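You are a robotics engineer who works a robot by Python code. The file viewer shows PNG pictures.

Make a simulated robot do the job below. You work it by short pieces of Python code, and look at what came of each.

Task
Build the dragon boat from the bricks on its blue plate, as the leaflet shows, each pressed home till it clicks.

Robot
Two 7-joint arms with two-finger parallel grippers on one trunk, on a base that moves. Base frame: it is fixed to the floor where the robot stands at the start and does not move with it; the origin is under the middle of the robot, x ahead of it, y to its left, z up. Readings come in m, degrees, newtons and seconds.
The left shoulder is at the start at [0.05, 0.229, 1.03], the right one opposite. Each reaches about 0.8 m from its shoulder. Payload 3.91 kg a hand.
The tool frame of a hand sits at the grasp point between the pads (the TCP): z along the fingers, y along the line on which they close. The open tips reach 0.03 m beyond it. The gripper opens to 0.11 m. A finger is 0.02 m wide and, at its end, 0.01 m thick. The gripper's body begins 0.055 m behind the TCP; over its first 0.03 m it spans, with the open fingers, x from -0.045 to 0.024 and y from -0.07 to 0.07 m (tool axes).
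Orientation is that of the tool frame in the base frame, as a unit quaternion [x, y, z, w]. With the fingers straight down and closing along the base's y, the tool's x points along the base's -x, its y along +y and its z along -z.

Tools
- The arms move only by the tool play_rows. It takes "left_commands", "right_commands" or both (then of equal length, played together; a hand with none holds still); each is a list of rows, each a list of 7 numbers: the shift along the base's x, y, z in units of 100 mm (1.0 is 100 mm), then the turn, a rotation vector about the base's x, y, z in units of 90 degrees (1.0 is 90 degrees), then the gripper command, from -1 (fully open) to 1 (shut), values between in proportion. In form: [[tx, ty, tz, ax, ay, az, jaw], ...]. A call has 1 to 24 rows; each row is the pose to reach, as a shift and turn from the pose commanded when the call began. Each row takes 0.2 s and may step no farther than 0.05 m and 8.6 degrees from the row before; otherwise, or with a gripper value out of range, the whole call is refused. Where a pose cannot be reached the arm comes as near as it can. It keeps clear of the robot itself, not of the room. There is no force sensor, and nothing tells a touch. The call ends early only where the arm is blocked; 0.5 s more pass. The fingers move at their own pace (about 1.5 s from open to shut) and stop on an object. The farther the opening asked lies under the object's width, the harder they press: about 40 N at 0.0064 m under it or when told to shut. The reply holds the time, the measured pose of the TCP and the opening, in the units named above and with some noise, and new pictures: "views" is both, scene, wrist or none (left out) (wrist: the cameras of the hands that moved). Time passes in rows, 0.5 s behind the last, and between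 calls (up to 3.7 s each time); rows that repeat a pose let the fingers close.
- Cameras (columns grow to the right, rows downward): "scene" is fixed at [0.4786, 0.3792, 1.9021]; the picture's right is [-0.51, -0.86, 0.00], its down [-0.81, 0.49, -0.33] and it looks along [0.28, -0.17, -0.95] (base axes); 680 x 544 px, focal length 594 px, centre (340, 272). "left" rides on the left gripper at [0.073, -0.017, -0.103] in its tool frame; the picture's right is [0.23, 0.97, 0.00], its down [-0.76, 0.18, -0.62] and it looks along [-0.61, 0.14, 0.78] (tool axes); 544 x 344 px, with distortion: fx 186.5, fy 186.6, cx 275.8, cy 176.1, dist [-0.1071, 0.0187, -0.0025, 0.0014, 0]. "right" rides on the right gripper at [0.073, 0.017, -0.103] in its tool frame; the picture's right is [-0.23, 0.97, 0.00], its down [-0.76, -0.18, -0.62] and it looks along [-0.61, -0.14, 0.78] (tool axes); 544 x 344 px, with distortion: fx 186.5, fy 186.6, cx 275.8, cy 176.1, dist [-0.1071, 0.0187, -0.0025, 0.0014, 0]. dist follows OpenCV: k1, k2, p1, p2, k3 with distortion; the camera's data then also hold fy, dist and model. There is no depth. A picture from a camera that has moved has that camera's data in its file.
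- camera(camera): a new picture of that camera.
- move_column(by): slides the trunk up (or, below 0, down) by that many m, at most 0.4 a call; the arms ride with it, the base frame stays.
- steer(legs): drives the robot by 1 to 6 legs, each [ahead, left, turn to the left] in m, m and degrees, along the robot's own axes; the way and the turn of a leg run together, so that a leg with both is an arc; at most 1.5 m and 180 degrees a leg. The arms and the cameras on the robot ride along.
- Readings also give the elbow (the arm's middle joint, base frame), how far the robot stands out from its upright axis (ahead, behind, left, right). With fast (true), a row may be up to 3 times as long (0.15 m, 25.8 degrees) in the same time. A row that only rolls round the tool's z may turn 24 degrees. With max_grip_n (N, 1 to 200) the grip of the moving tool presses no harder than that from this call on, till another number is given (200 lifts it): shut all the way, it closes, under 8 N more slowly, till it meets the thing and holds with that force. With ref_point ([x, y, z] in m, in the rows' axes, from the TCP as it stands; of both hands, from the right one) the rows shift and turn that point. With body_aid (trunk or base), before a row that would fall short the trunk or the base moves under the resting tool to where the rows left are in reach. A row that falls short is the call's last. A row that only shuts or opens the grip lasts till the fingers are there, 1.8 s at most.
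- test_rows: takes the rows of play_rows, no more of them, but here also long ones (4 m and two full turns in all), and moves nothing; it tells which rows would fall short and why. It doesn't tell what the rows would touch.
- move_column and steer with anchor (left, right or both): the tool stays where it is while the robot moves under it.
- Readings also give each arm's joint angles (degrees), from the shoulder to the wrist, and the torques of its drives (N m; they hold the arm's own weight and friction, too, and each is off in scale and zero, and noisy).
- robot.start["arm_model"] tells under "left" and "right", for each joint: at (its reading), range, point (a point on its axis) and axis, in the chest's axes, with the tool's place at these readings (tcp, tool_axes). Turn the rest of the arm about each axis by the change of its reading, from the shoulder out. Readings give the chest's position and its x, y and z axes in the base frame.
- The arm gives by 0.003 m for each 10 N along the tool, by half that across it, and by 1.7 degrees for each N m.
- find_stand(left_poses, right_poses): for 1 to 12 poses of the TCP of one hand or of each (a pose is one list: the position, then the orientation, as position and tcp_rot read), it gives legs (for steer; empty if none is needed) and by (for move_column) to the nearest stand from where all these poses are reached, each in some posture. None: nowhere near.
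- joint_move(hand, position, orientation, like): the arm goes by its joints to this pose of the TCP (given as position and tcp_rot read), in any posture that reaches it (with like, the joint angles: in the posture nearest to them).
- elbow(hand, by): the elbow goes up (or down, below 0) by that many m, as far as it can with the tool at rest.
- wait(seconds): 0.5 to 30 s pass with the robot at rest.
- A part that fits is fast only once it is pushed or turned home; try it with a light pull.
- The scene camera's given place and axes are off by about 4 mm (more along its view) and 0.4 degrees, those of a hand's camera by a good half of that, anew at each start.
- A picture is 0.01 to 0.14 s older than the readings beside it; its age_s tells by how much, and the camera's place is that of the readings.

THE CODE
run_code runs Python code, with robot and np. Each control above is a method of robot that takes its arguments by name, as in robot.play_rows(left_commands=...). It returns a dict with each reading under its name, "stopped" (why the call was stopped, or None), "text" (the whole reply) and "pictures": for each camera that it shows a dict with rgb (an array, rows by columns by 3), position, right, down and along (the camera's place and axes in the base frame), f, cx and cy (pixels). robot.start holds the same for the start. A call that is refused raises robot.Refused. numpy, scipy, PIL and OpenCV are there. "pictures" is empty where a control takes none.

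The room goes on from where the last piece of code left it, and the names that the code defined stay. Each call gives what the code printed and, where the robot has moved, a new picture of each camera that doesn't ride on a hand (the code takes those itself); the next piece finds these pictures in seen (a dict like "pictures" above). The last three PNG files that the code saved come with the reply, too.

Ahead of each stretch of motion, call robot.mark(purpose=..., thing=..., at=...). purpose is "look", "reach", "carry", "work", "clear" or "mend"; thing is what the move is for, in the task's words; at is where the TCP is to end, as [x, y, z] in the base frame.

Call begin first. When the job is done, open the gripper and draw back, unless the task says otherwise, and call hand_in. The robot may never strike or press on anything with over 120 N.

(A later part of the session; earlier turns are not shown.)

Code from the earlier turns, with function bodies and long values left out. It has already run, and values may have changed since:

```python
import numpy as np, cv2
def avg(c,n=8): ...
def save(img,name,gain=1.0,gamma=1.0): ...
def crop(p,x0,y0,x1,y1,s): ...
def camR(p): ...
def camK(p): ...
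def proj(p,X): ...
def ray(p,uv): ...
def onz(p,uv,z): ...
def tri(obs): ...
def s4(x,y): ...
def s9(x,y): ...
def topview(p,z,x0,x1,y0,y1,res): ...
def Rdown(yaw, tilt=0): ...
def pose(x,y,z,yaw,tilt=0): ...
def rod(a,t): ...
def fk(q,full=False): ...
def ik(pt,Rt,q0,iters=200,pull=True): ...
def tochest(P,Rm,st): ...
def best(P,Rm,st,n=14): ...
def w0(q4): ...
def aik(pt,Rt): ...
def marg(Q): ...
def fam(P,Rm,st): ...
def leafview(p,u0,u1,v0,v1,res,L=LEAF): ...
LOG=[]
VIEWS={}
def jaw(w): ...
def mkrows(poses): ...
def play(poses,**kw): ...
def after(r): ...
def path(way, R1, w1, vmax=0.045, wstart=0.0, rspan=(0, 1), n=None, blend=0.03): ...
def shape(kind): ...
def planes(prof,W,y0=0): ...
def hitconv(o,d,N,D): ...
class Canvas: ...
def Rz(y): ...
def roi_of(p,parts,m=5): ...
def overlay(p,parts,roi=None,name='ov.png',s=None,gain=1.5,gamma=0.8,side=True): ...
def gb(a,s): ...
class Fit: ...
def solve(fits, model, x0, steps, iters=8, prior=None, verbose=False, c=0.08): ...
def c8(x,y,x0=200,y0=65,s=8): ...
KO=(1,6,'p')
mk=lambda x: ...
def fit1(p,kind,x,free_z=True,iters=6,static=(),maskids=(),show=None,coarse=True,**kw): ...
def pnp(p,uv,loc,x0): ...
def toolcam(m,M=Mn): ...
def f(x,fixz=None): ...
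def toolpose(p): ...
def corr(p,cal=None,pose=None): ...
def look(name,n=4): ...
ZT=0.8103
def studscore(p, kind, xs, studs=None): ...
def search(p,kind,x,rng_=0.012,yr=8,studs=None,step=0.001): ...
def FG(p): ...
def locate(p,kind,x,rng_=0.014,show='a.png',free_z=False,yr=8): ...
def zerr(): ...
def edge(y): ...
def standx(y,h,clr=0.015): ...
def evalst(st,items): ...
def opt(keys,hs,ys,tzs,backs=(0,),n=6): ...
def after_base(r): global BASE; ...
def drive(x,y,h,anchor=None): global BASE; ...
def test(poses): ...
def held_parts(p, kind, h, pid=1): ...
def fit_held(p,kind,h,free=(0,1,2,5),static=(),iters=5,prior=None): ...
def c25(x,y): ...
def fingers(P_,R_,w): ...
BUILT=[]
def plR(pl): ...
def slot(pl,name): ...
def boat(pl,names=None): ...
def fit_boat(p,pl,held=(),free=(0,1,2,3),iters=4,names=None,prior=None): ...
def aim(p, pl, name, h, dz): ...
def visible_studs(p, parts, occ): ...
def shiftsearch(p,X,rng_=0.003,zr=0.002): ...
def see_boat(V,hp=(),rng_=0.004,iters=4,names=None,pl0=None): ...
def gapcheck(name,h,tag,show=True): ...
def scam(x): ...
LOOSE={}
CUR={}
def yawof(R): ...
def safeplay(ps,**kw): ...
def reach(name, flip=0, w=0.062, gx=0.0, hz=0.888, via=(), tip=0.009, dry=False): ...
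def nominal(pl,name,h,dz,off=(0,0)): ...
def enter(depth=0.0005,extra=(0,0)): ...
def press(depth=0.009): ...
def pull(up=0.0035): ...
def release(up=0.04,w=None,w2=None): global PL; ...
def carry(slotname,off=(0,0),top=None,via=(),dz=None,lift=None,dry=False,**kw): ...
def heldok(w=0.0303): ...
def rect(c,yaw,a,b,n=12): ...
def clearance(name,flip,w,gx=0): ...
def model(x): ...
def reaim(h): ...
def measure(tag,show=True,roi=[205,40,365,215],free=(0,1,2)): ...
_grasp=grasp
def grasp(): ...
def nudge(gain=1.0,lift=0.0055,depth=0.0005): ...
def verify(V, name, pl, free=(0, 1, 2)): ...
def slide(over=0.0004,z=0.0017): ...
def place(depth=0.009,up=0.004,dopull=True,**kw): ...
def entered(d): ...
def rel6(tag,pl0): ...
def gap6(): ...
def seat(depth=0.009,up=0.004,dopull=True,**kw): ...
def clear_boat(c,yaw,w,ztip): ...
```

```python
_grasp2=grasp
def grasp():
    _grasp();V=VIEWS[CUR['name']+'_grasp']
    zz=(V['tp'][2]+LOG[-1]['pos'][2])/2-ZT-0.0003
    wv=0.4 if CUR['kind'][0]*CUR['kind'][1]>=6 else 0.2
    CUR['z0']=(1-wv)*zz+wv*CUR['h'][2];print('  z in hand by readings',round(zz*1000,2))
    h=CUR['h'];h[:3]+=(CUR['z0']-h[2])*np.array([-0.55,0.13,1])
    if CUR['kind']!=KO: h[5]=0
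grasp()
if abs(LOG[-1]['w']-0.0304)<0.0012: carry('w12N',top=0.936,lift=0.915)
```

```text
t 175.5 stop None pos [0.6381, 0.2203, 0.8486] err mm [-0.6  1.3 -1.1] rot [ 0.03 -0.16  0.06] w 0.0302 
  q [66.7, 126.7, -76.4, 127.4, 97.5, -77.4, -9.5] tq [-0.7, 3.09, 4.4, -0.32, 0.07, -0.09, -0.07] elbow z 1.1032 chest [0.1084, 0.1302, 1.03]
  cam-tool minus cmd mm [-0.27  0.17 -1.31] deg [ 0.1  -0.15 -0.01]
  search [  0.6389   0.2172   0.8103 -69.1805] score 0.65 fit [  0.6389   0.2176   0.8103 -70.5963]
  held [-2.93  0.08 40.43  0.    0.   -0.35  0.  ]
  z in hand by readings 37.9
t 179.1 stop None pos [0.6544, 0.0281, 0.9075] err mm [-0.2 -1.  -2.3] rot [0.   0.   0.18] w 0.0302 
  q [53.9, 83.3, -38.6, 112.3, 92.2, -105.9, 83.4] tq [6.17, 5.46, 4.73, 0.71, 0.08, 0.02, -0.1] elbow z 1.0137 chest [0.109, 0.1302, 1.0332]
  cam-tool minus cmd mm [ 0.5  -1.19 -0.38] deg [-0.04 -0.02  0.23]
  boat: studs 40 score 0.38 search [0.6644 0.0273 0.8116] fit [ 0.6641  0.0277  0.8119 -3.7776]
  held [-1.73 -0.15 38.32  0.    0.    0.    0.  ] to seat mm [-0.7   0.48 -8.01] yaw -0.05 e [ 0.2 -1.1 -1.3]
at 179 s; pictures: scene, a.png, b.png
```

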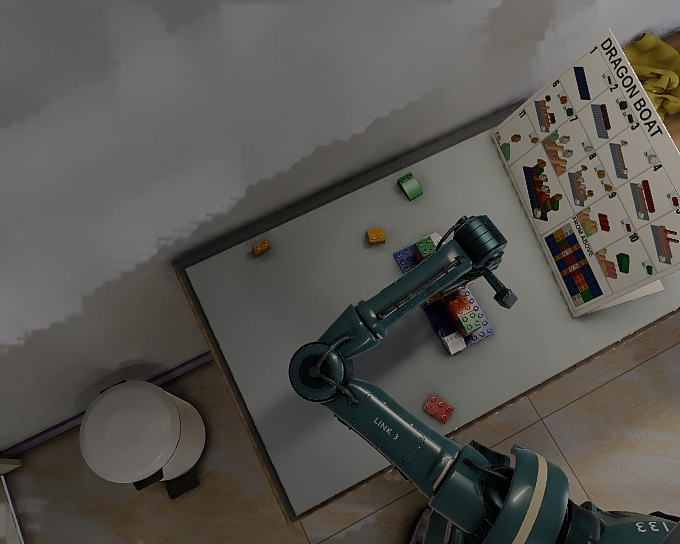

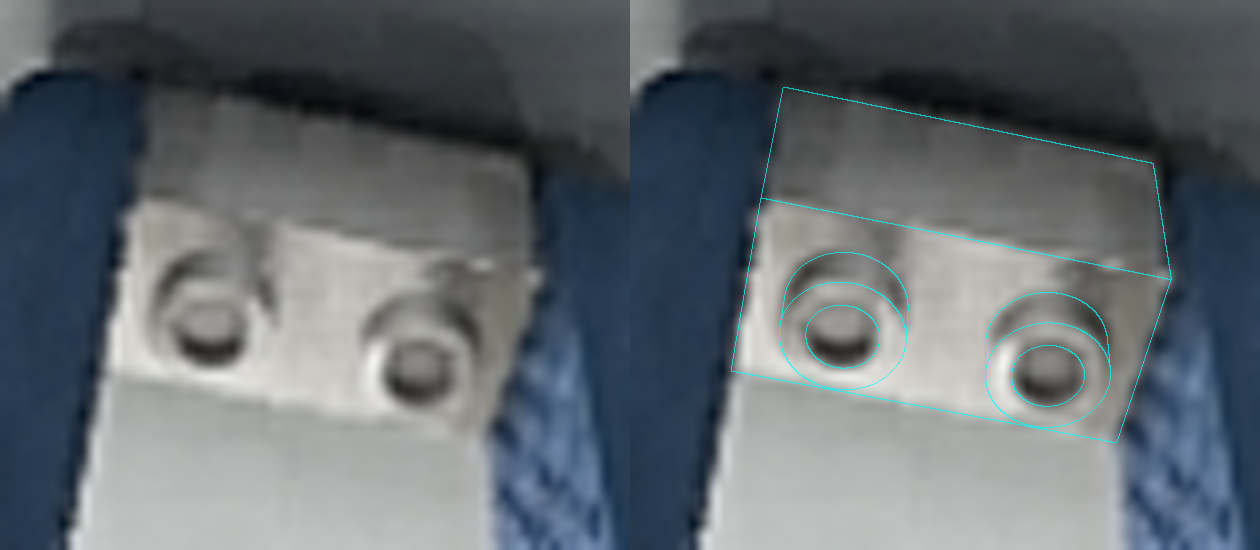

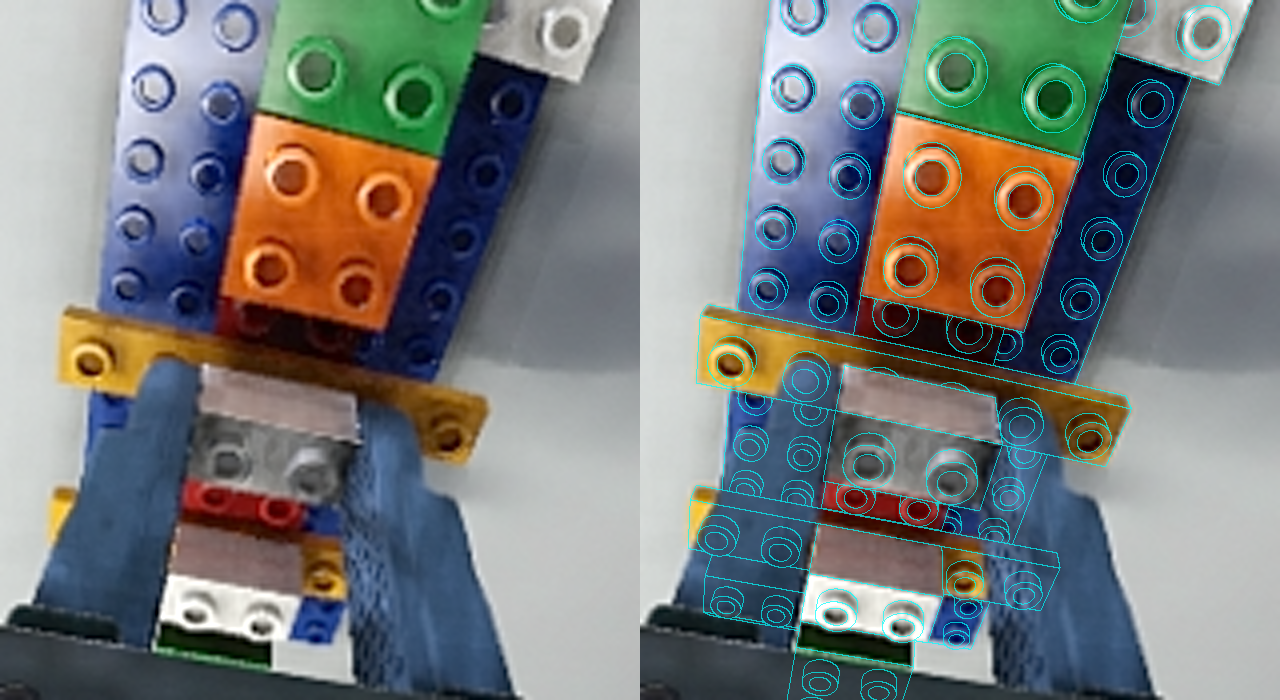

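```python
BIAS=np.array([0.0004,-0.00015,-0.0002])
ok=place(depth=0.007,up=0.0035)
```

```text
t 179.9 stop None pos [0.6543, 0.0293, 0.9042] err mm [-0.1  0.1  3.1] rot [-0.12 -0.23  0.23] w 0.0302 
  q [53.0, 83.8, -38.9, 112.8, 91.9, -104.5, 83.4] tq [3.49, 4.74, 2.34, 0.88, 0.01, 0.09, -0.02] elbow z 1.0149 chest [0.1085, 0.1303, 1.0334]
  cam-tool minus cmd mm [-0.89  1.02  2.01] deg [-0.05 -0.17  0.16]
  boat: studs 38 score 0.38 search [0.6636 0.029  0.8103] fit [ 0.6635  0.0294  0.8102 -3.8838]
  held [-1.8  -0.11 38.42  0.    0.    0.    0.  ] to seat mm [ 0.17  0.08 -3.28] yaw -0.04 e [-0.5  0.6  2.6]
t 181.1 stop None pos [0.656, 0.0287, 0.9029] err mm [ 0.7 -0.3  1.8] rot [ 0.23 -0.01  0.36] w 0.0302 
  q [53.0, 83.6, -39.0, 112.4, 91.8, -104.7, 83.3] tq [4.97, 3.67, 3.87, 0.94, 0.09, 0.27, -0.03] elbow z 1.0158 chest [0.1087, 0.1304, 1.0332]
  cam-tool minus cmd mm [ 1.27 -0.77  0.45] deg [ 0.1  -0.02  0.23]
  boat: studs 39 score 0.4 search [0.6654 0.027  0.8101] fit [ 0.6653  0.0274  0.8101 -3.8434]
  held [-1.68 -0.2  38.37  0.    0.    0.    0.  ] to seat mm [-0.95 -0.08 -1.87] yaw -0.05 e [ 1.  -0.5  1.1]
t 181.7 stop None pos [0.654, 0.0287, 0.8998] err mm [-1.3 -0.3  5.2] rot [ 0.11 -0.12  0.24] w 0.0302 
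  q [52.5, 83.7, -39.2, 112.5, 91.6, -103.9, 83.1] tq [2.84, 2.4, 1.63, 0.31, -0.22, 0.67, 0.02] elbow z 1.0168 chest [0.1076, 0.1307, 1.033]
  cam-tool minus cmd mm [ 0.97 -0.39  4.52] deg [ 0.09 -0.07  0.23]
  boat: studs 36 score 0.37 search [0.6651 0.0273 0.8103] fit [ 0.665   0.0278  0.8104 -3.8151]
  held [-1.75 -0.23 38.3   0.    0.    0.    0.  ] to seat mm [-1.   -0.01  0.79] yaw -0.01 e [-0.2 -0.3  4.9]
  drop mm 2.65
t 182.6 stop None pos [0.6548, 0.0277, 0.9023] err mm [-0.5 -1.3 -2.8] rot [0.12 0.11 0.24] w 0.0302 
  q [53.0, 83.3, -38.7, 112.3, 91.9, -104.9, 83.3] tq [7.23, 5.79, 5.39, 0.72, 0.03, -0.02, -0.01] elbow z 1.0151 chest [0.109, 0.1304, 1.0316]
  cam-tool minus cmd mm [ 0.66 -1.71 -2.01] deg [-0.04  0.01  0.09]
  boat: studs 41 score 0.34 search [0.6651 0.026  0.8131] fit [ 0.6647  0.0263  0.8144 -4.1105]
  held [-1.61 -0.18 38.33  0.    0.    0.    0.  ] to seat mm [-0.86 -0.11  0.81] yaw -0.17 e [ 0.1 -1.5 -2.4]
  plate z rise mm 4.1
OK
at 183 s; pictures: scene, b.png
```

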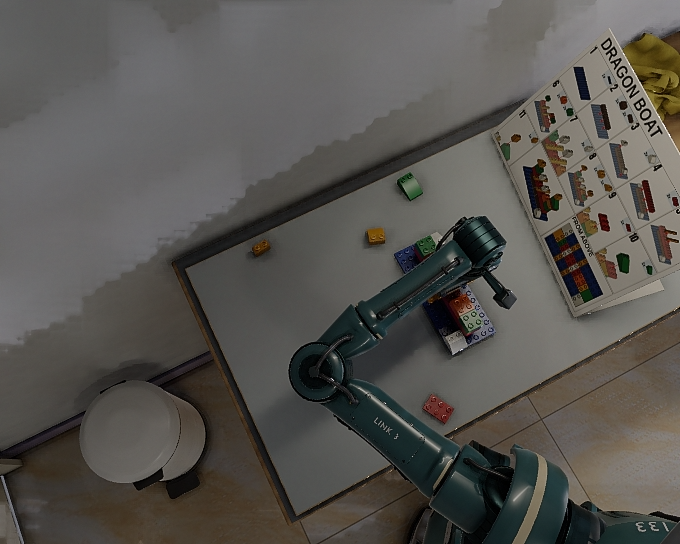

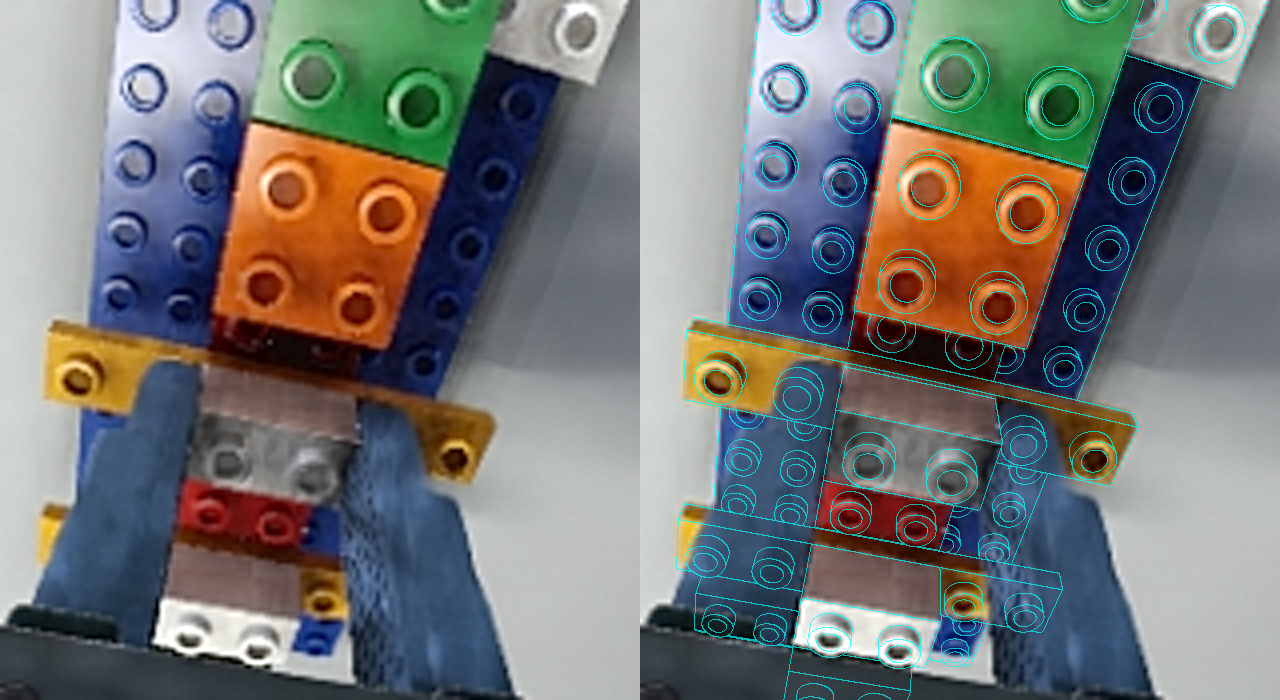

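```python
release(up=0.036)
x=LOOSE['yslope'];print(clear_boat(x[:3]+Rz(x[3])@[-0.006,0,0],x[3],0.054,0.818))
reach('yslope',w=0.054,gx=-0.006,tip=0.008,via=[[0.80,0.074,0.932]],dry=True)
reach('yslope',w=0.054,gx=-0.006,tip=0.008,via=[[0.815,0.078,0.932]])
```

```text
t 184.1 stop None pos [0.6542, 0.0297, 0.9359] err mm [-1.1  0.7 -1.7] rot [ 0.11 -0.    0.24] w 0.0515 
  q [57.2, 81.2, -36.0, 111.0, 93.4, -111.8, 84.1] tq [6.67, 4.21, 4.57, 0.26, -0.03, -0.13, -0.03] elbow z 1.0142 chest [0.1089, 0.1304, 1.0318]
  cam-tool minus cmd mm [-0.35  0.15 -1.7 ] deg [-0.03  0.    0.18]
  boat: studs 57 score 0.35 search [0.6639 0.0271 0.8106] fit [ 0.6638  0.0274  0.8105 -3.8742]
  PL [ 0.6637  0.0275  0.8103 -3.8742]
[(22.7, 1), (36.3, 10), (36.3, 13)]
6 every row is in reach
t 185.7 stop None pos [0.8252, 0.0801, 0.8864] err mm [ 1.2 -0.3 -1.6] rot [ 0.07 -0.25  0.18] w 0.0543 
  q [55.1, 78.0, -37.7, 74.5, 78.0, -105.3, 29.8] tq [7.44, 7.19, 4.65, 2.03, 0.14, 0.01, -0.04] elbow z 1.0006 chest [0.109, 0.1305, 1.0318]
  cam-tool minus cmd mm [ 1.36 -1.33 -2.71] deg [ 0.15 -0.17 -0.08]
  search [  0.8276   0.0779   0.8103 -22.5012] score 0.58 fit [  0.8278   0.0779   0.8103 -22.6686]
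  moved from map mm [-1.7 -0.2]
at 186 s; pictures: scene, c.png, a.png
```

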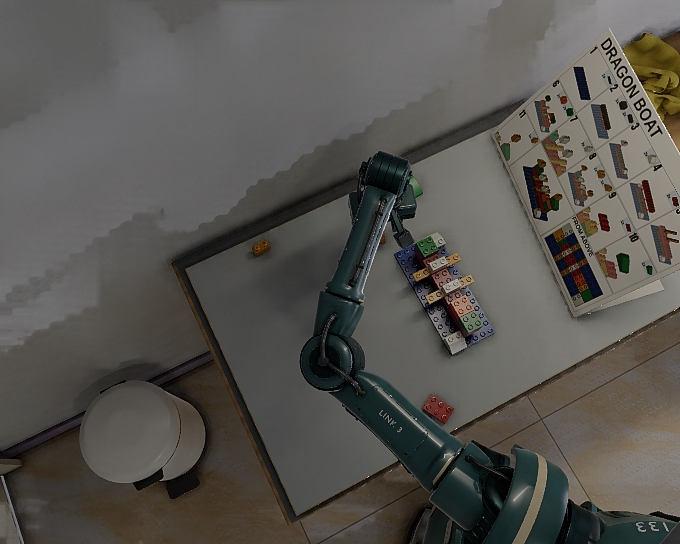

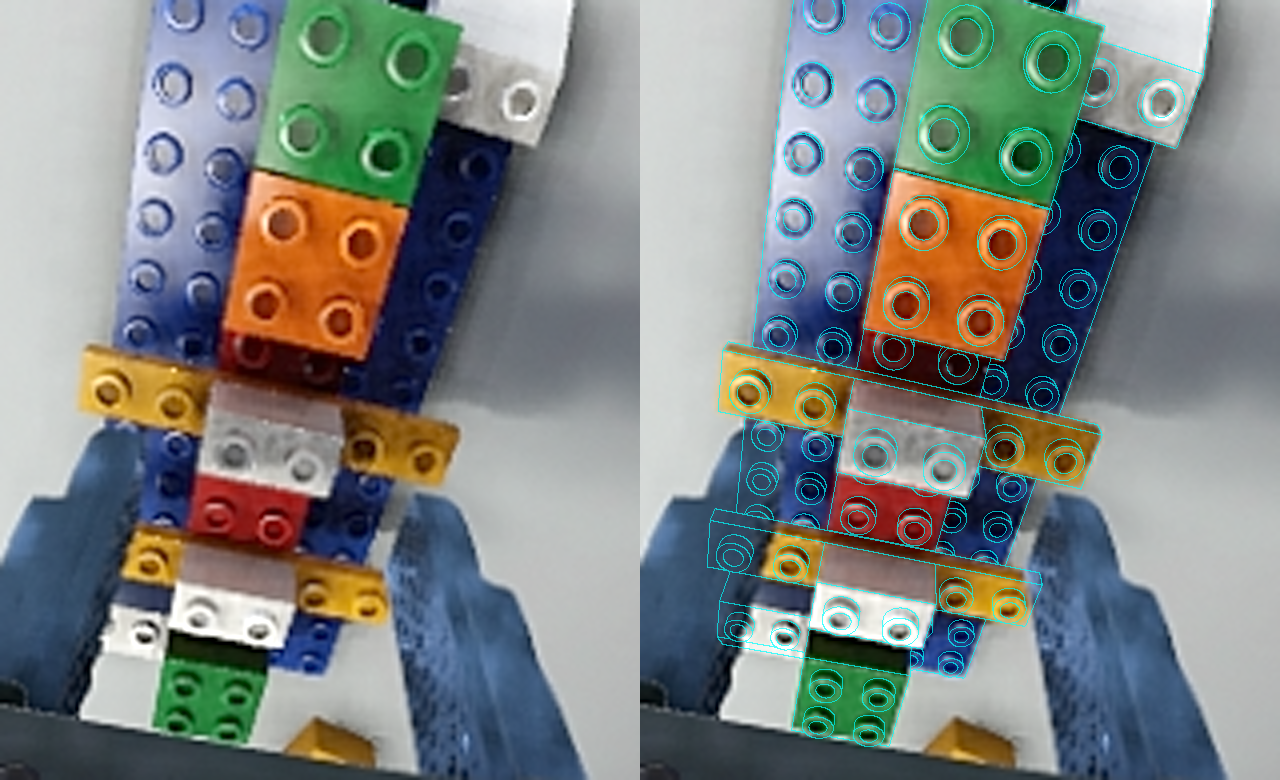

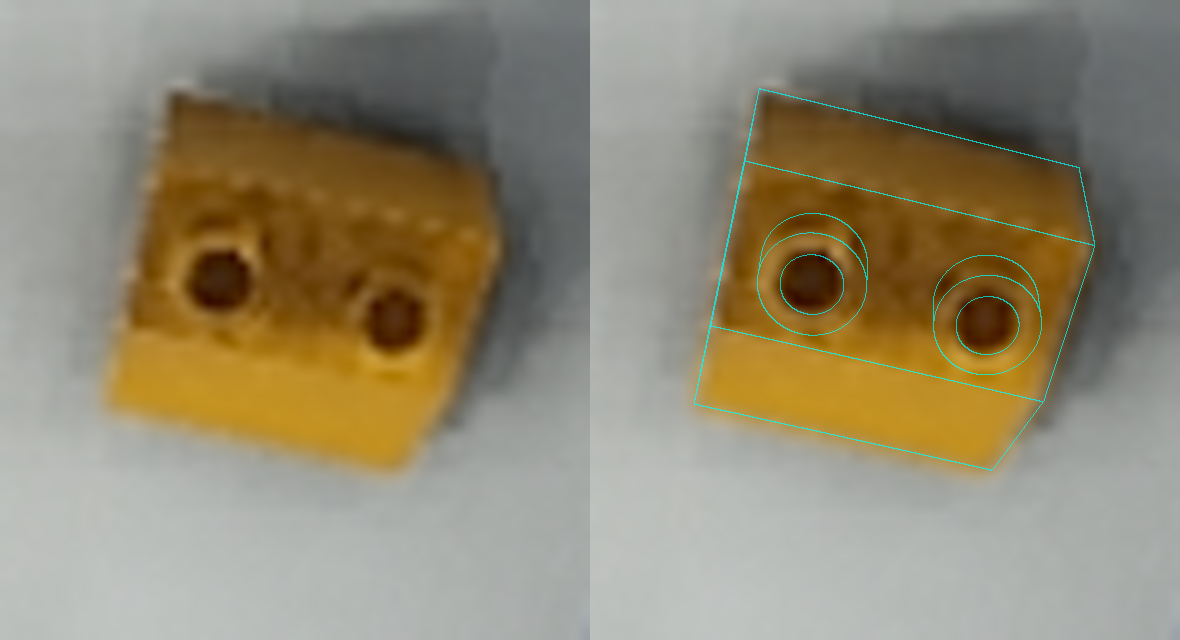

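```python
grasp()
if abs(LOG[-1]['w']-0.0304)<0.0012: carry('yslope',top=0.94,lift=0.938)
```

```text
t 187.6 stop None pos [0.8224, 0.0806, 0.8485] err mm [ 0.4  0.  -0.2] rot [-0.22  0.05  0.18] w 0.0304 
  q [48.4, 79.8, -39.0, 76.1, 81.1, -97.8, 29.7] tq [7.17, 8.4, 4.99, 1.27, 0.01, -0.14, -0.06] elbow z 0.9981 chest [0.1089, 0.1304, 1.0318]
  cam-tool minus cmd mm [-0.39 -0.98 -1.89] deg [-0.19  0.03 -0.02]
  search [  0.8278   0.0767   0.8103 -22.1686] score 0.48 fit [  0.8277   0.0765   0.8103 -22.5224]
  held [-7.1  -0.4  37.01  0.    0.   -0.07  0.  ]
  z in hand by readings 37.05
t 189.5 stop None pos [0.7539, 0.0214, 0.9208] err mm [ 1.5 -0.5 -0.4] rot [-0.13 -0.34  0.2 ] w 0.0304 
  q [64.1, 75.2, -42.8, 88.4, 82.2, -111.5, 65.0] tq [8.19, 4.62, 4.77, 1.72, 0.13, 0.02, -0.06] elbow z 1.0019 chest [0.1084, 0.1303, 1.0287]
  cam-tool minus cmd mm [ 1.81 -0.98 -2.2 ] deg [-0.04 -0.28  0.07]
  boat: studs 33 score 0.2 search [0.6639 0.0265 0.8121] fit [ 0.6643  0.0271  0.8104 -3.8743]
  held [-7.12 -0.38 36.96  0.    0.    0.    0.  ] to seat mm [-1.41  0.43 -7.73] yaw -0.07 e [ 1.7 -0.7 -1.3]
at 190 s; pictures: scene, a.png, b.png
```

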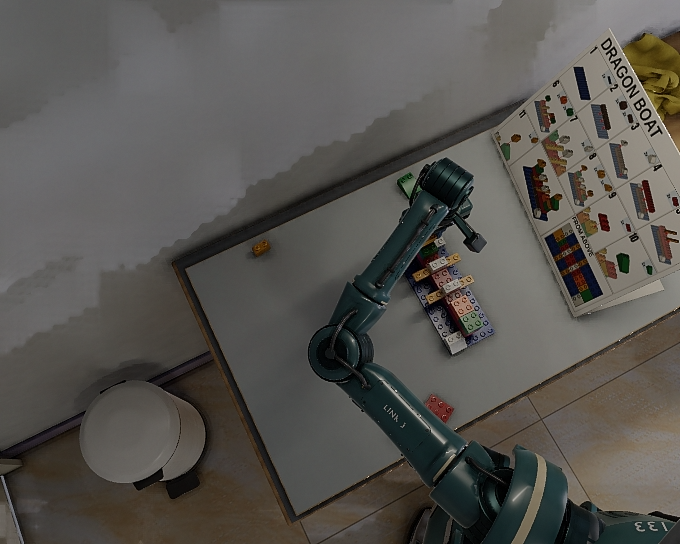

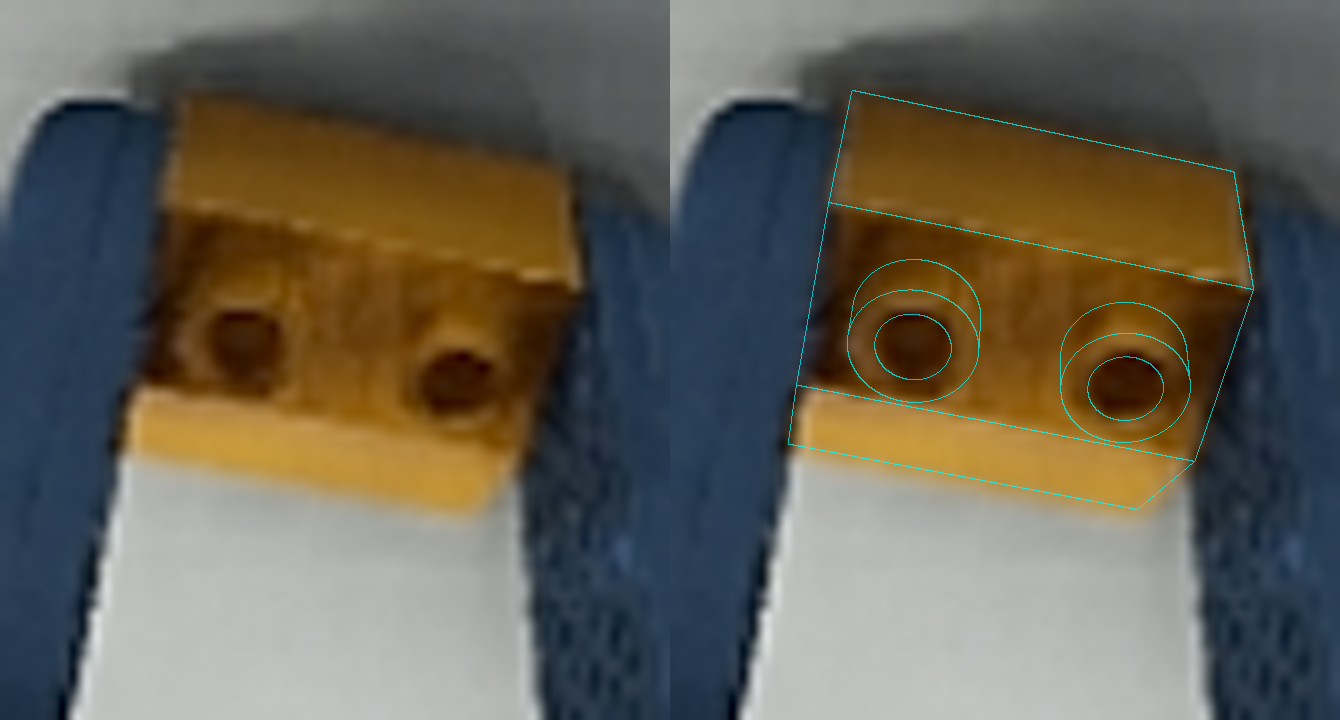

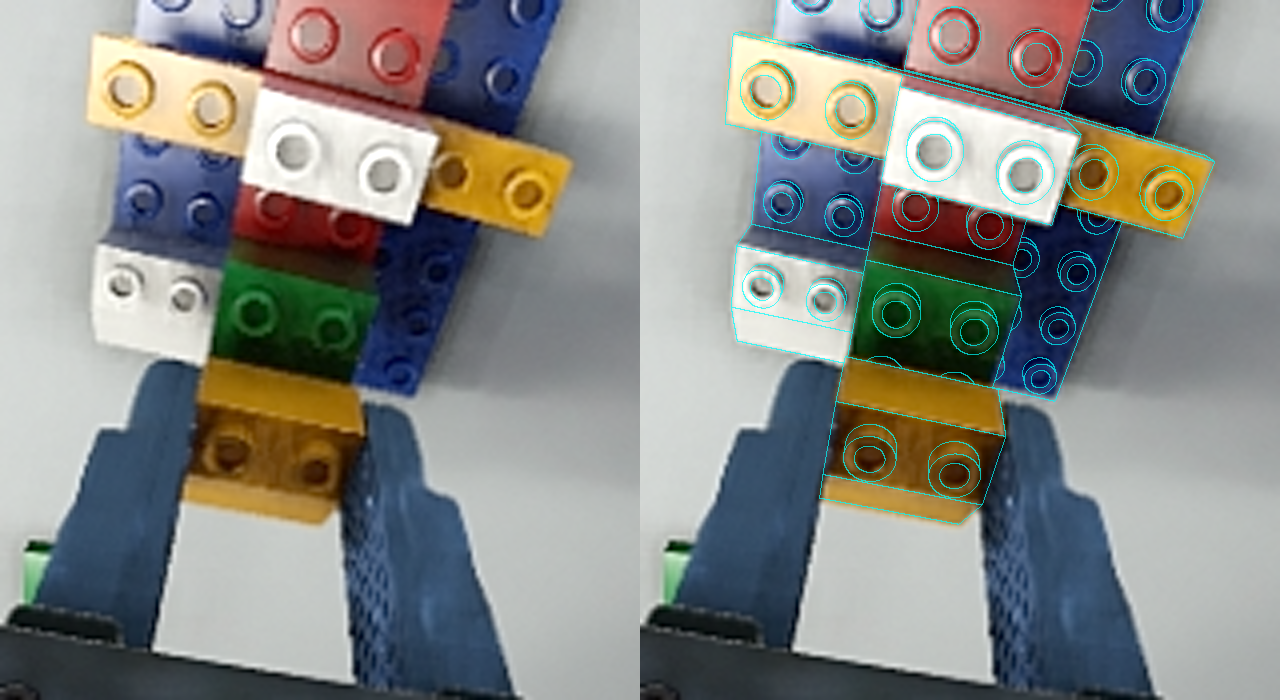

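```python
BIAS=np.array([0.00035,-0.0002,-0.0002])
ok=place(depth=0.006,up=0.003)
```

```text
t 190.4 stop None pos [0.7531, 0.0216, 0.9139] err mm [ 1.3 -0.4  1.1] rot [-0.24 -0.34  0.16] w 0.0304 
  q [62.9, 75.7, -42.9, 89.1, 82.4, -110.1, 65.2] tq [6.59, 4.21, 3.87, 1.54, 0.16, -0.15, -0.02] elbow z 0.9996 chest [0.108, 0.1303, 1.0289]
  cam-tool minus cmd mm [ 1.53 -1.62  1.13] deg [-0.25 -0.38  0.14]
  boat: studs 32 score 0.23 search [0.6637 0.0258 0.8126] fit [ 0.6641  0.0262  0.8116 -3.9115]
  held [-7.17 -0.31 36.97  0.    0.    0.    0.  ] to seat mm [-0.83  0.19 -1.42] yaw -0.11 e [ 1.4 -1.   1.1]
t 191.0 stop None pos [0.7523, 0.0218, 0.9114] err mm [ 0.5 -0.2  4.1] rot [-0.36 -0.45  0.27] w 0.0304 
  q [62.4, 75.9, -42.9, 89.2, 82.5, -109.5, 65.2] tq [4.27, 3.47, 2.2, 1.37, 0.2, -0.05, -0.08] elbow z 1.0004 chest [0.1081, 0.1302, 1.0287]
  cam-tool minus cmd mm [ 0.33 -0.22  3.9 ] deg [-0.31 -0.45  0.22]
  boat: studs 31 score 0.25 search [0.6627 0.027  0.8121] fit [ 0.663   0.0274  0.8111 -3.8502]
  held [-7.27 -0.29 37.    0.    0.    0.    0.  ] to seat mm [-0.94  0.07  0.86] yaw -0.13 e [ 0.4 -0.2  4. ]
  drop mm 2.27
t 191.8 stop None pos [0.7522, 0.0213, 0.9142] err mm [ 0.4 -0.7 -2.1] rot [-0.13 -0.34  0.16] w 0.0304 
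  q [63.1, 75.5, -42.7, 89.0, 82.4, -110.7, 65.1] tq [8.56, 4.49, 5.42, 1.44, -0.02, 0.03, -0.02] elbow z 0.9993 chest [0.1096, 0.1301, 1.0284]
  cam-tool minus cmd mm [ 0.57 -1.26 -0.53] deg [-0.06 -0.23  0.09]
  boat: studs 32 score 0.16 search [0.6639 0.0263 0.8131] fit [ 0.6634  0.0264  0.8143 -3.6548]
  held [-7.28 -0.32 37.01  0.    0.    0.    0.  ] to seat mm [-0.65  0.28 -0.53] yaw 0.2 e [ 0.5 -1.  -1.3]
  plate z rise mm 4.0
  6dof [ 0.6637  0.0266  0.8143 -3.7097  0.2529 -0.4485] to seat [-0.77  0.19  0.19]
  6dof [ 0.6625  0.0276  0.8113 -3.7805  0.2822  0.5243] to seat [-0.79  0.14  0.12]
OK
at 192 s; pictures: scene, b.png
```

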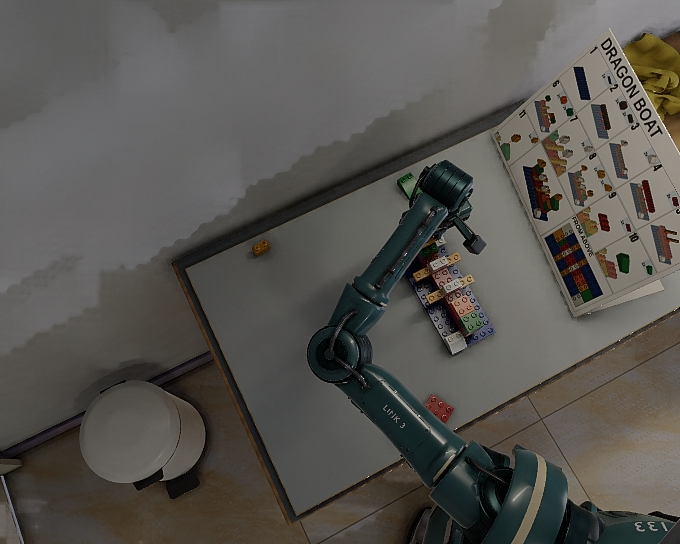

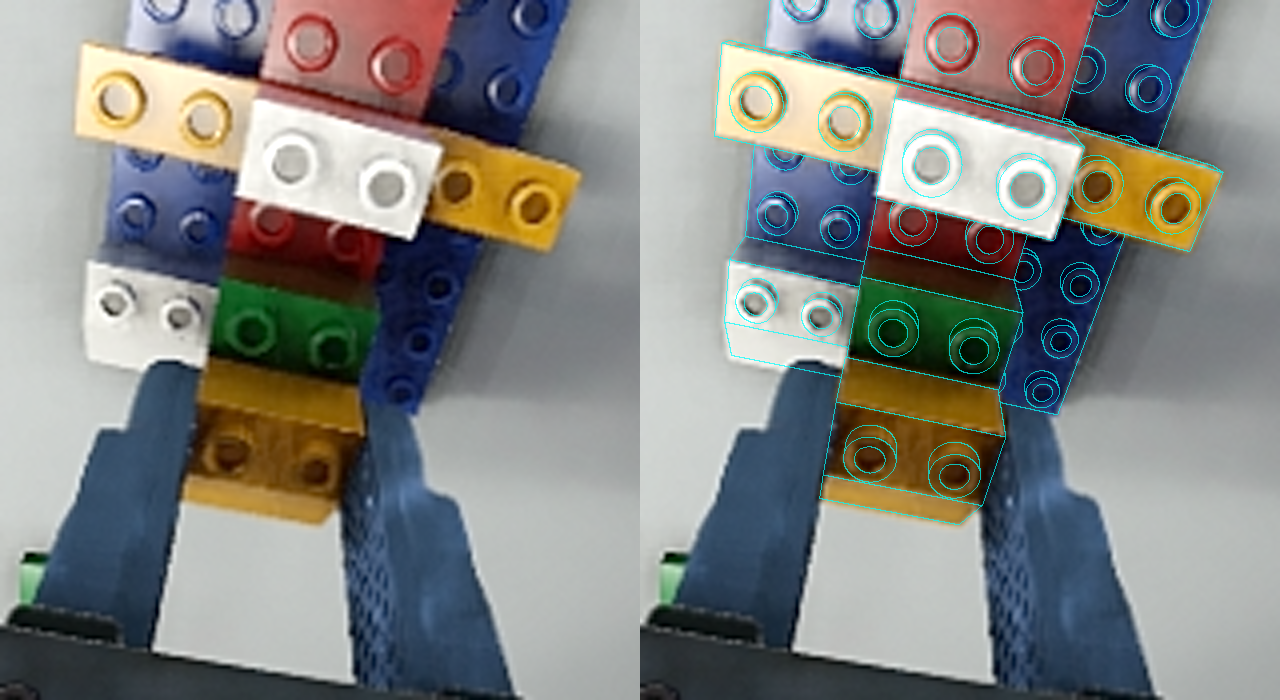

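```python
release(up=0.038)
def anym(P,Rm,st):
    Q,el=aik(*tochest(P,Rm,st))
    if len(Q)==0: return -99
    ok=(Q[:,5]<0)&(Q[:,4]>0)&(el[:,2]>-0.06)
    return int(np.where(ok,marg(Q),-97).max())
T={'y22':([0.4888,0.2282,0.85],22),'y22h':([0.4888,0.2282,0.93],22),'r23':([0.4863,0.158,0.842],25),'head':([0.584,0.033,0.915],-4),'head2':([0.58,0.033,0.955],-4)}
for st in[(0.0,0.13,-60,0),(-0.02,0.13,-60,0),(-0.02,0.18,-60,0),(0.0,0.2,-60,0),(0.0,0.25,-75,0),(-0.02,0.25,-80,0)]:
    print(st,{k:(fam(P_,Rdown(y).as_matrix(),st)[0],anym(P_,Rdown(y).as_matrix(),st)) for k,(P_,y) in T.items()})
T2={'g':([0.8853,-0.0387,0.85],3),'gh':([0.8853,-0.0387,0.9],3),'y12':([0.9194,0.2861,0.85],3),'y12h':([0.9194,0.2861,0.9],3),'head':([0.58,0.033,0.94],-4),'head2':([0.592,0.033,0.96],-4),'head3':([0.592,0.033,0.995],-4)}
for h_,y_,tz in[(-60,0.1,0),(-70,0.15,0),(-75,0.18,0),(-80,0.2,0),(-80,0.23,0),(-85,0.23,0),(-85,0.26,0),(-90,0.28,0),(-80,0.22,0.04)]:
    st=(standx(y_,h_)+0.003,y_,h_,tz);print(np.round(st,3),{k:(fam(P_,Rdown(y).as_matrix(),st)[0],anym(P_,Rdown(y).as_matrix(),st)) for k,(P_,y) in T2.items()})
```

```text
t 193.2 stop None pos [0.7524, 0.0218, 0.9503] err mm [ 0.6 -0.2 -1. ] rot [-0.01 -0.34  0.16] w 0.0511 
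  q [71.1, 74.6, -46.0, 87.4, 83.0, -115.3, 65.2] tq [7.83, 2.38, 4.58, 1.61, 0.02, -0.08, -0.02] elbow z 1.0145 chest [0.1087, 0.1302, 1.0311]
  cam-tool minus cmd mm [ 0.27  0.82 -1.74] deg [-0.13 -0.23  0.08]
  boat: studs 39 score 0.17 search [0.6641 0.0271 0.8121] fit [ 0.6643  0.0277  0.8113 -3.7907]
  PL [ 0.6643  0.0271  0.8103 -3.7907]
(0.0, 0.13, -60, 0) {'y22': (8, 8), 'y22h': (11, 11), 'r23': (8, 8), 'head': (33, 33), 'head2': (29, 29)}
(-0.02, 0.13, -60, 0) {'y22': (12, 12), 'y22h': (15, 15), 'r23': (12, 12), 'head': (34, 34), 'head2': (29, 29)}
(-0.02, 0.18, -60, 0) {'y22': (12, 12), 'y22h': (15, 15), 'r23': (14, 14), 'head': (32, 32), 'head2': (28, 28)}
(0.0, 0.2, -60, 0) {'y22': (8, 8), 'y22h': (11, 11), 'r23': (12, 12), 'head': (29, 29), 'head2': (27, 27)}
(0.0, 0.25, -75, 0) {'y22': (6, 6), 'y22h': (9, 9), 'r23': (9, 9), 'head': (33, 33), 'head2': (30, 30)}
(-0.02, 0.25, -80, 0) {'y22': (4, 4), 'y22h': (7, 7), 'r23': (11, 11), 'head': (32, 32), 'head2': (29, 29)}
[  0.108   0.1   -60.      0.   ] {'g': (0, 23), 'gh': (4, 21), 'y12': (18, 18), 'y12h': (14, 14), 'head': (15, 15), 'head2': (19, 19), 'head3': (22, 22)}
[  0.112   0.15  -70.      0.   ] {'g': (9, 28), 'gh': (14, 23), 'y12': (29, 29), 'y12h': (27, 27), 'head': (14, 14), 'head2': (18, 18), 'head3': (21, 21)}
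[  0.117   0.18  -75.      0.   ] {'g': (13, 27), 'gh': (19, 22), 'y12': (34, 34), 'y12h': (32, 32), 'head': (14, 14), 'head2': (17, 17), 'head3': (21, 21)}
[  0.123   0.2   -80.      0.   ] {'g': (22, 26), 'gh': (29, 29), 'y12': (32, 32), 'y12h': (30, 30), 'head': (13, 13), 'head2': (16, 16), 'head3': (20, 20)}
[  0.125   0.23  -80.      0.   ] {'g': (12, 28), 'gh': (18, 22), 'y12': (33, 33), 'y12h': (30, 30), 'head': (16, 16), 'head2': (20, 20), 'head3': (23, 23)}
[  0.131   0.23  -85.      0.   ] {'g': (31, 31), 'gh': (33, 33), 'y12': (27, 27), 'y12h': (25, 25), 'head': (13, 13), 'head2': (16, 16), 'head3': (20, 20)}
[  0.133   0.26  -85.      0.   ] {'g': (18, 26), 'gh': (24, 24), 'y12': (28, 28), 'y12h': (26, 26), 'head': (17, 17), 'head2': (20, 20), 'head3': (23, 23)}
[  0.142   0.28  -90.      0.   ] {'g': (31, 31), 'gh': (30, 30), 'y12': (23, 23), 'y12h': (21, 21), 'head': (16, 16), 'head2': (19, 19), 'head3': (21, 21)}
[  0.124   0.22  -80.      0.04 ] {'g': (8, 30), 'gh': (17, 26), 'y12': (35, 35), 'y12h': (32, 32), 'head': (13, 13), 'head2': (16, 16), 'head3': (18, 18)}
at 193 s; pictures: scene, c.png
```

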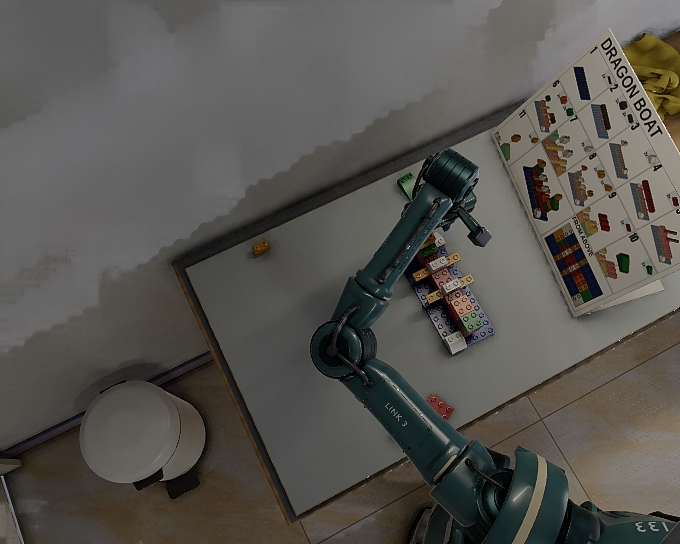

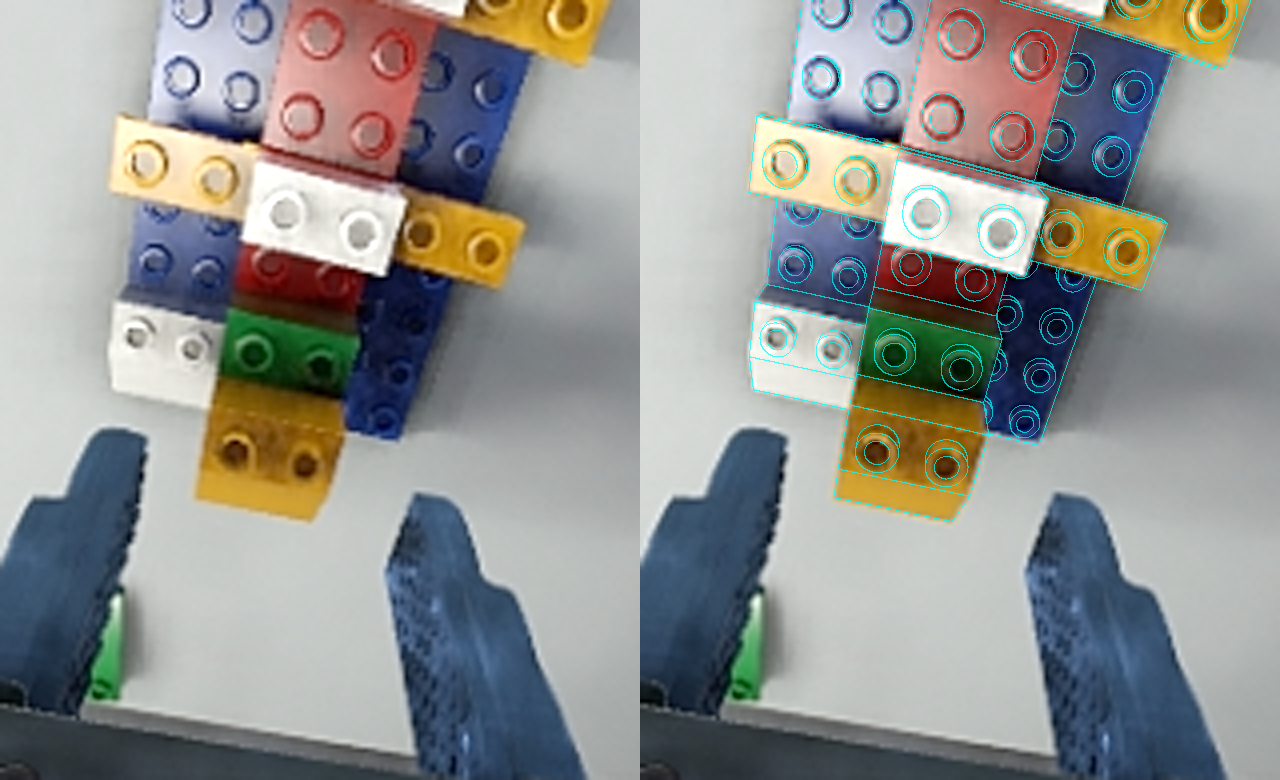

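```python
from PIL import Image
p=avg('scene',4)
im=np.clip(p['rgb'],0,255).astype(np.uint8)
Image.fromarray(im).resize((1360,1088),Image.LANCZOS).save('a.png')
print(clearance('y22',0,0.056),clearance('red23',0,0.056,0.007))
print(BUILT)
import os;print(sorted(os.listdir('.')))
```

```text
[(7.3, 'red23'), (120.7, 'plate'), (405.7, 'y12')] [(7.6, 'y22'), (59.8, 'plate'), (374.4, 'gcurve')]
['brownA', 'brown22', 'brownB', 'wsB', 'wsA', 'redN', 'redM', 'redF', 'oarF', 'oarN', 'greenF', 'greenN', 'orange', 'w12F', 'w12N', 'yslope']
['.link', '.mark', '.new', '.shown', 'a.png', 'b.png', 'bricks.png', 'c.png', 'leaf.png', 'leaf2.png', 'leaf3.png', 'left.png', 'now.json', 'ov.png', 'pics', 'plate.png', 'printed.txt', 'right.png', 'scene.png', 'top.png']
at 193 s; pictures: a.png
```

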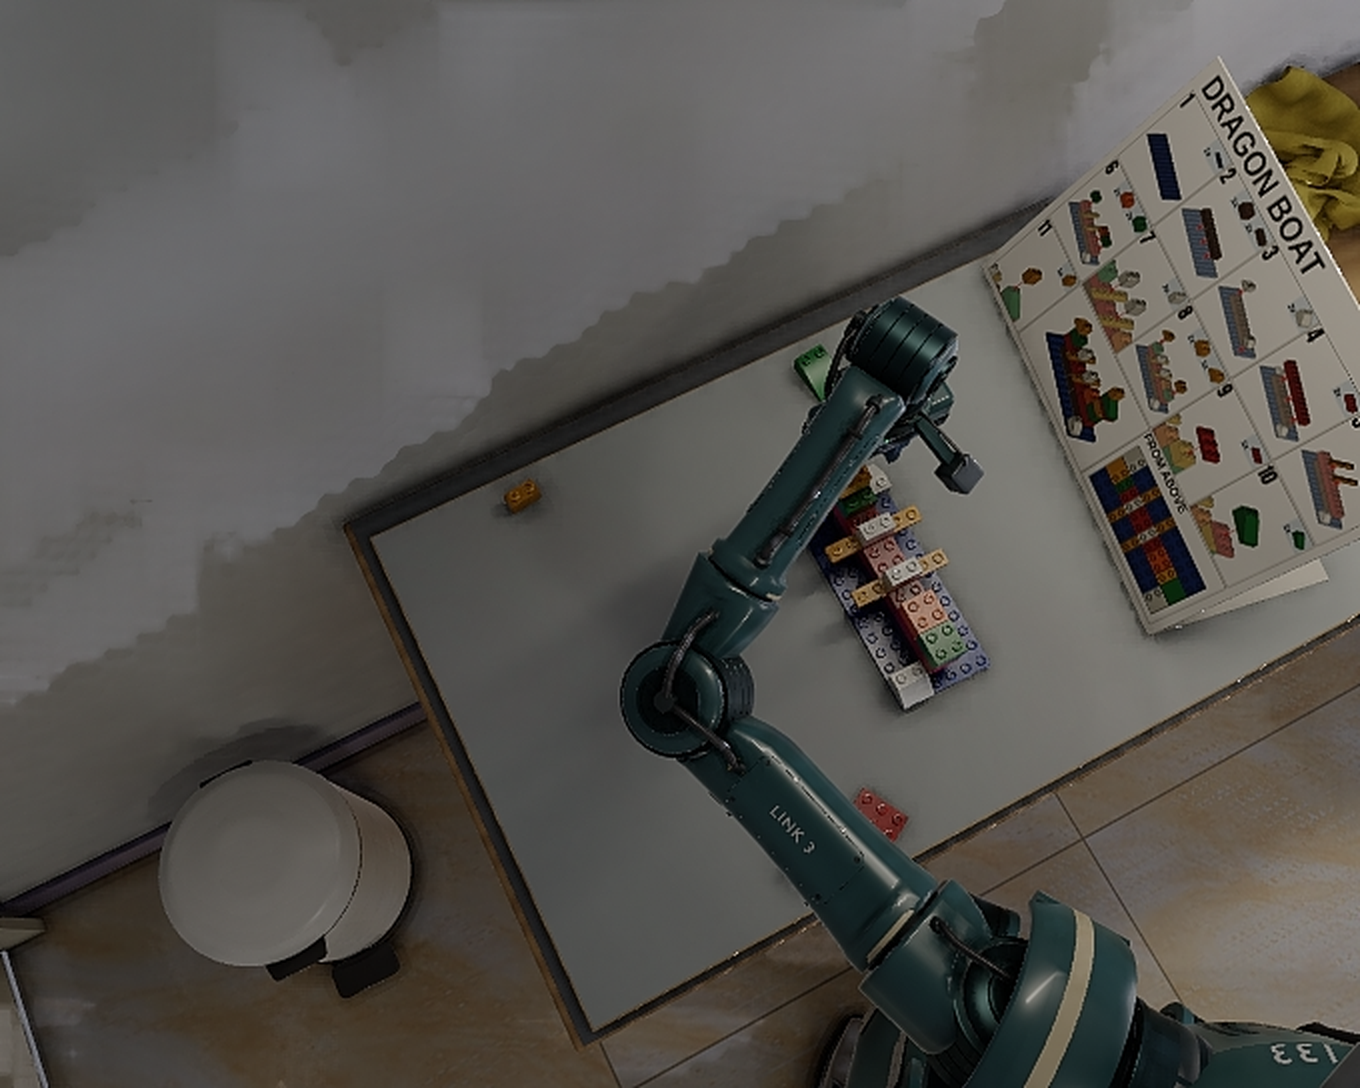

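```python
import shutil
for a,b in [('leaf.png','a.png'),('leaf2.png','b.png'),('leaf3.png','c.png')]:
    Image.open(a).save(b); print(Image.open(a).size)
```

```text
(1445, 556)
(1530, 648)
(1591, 432)
at 193 s; pictures: a.png, b.png, c.png
```

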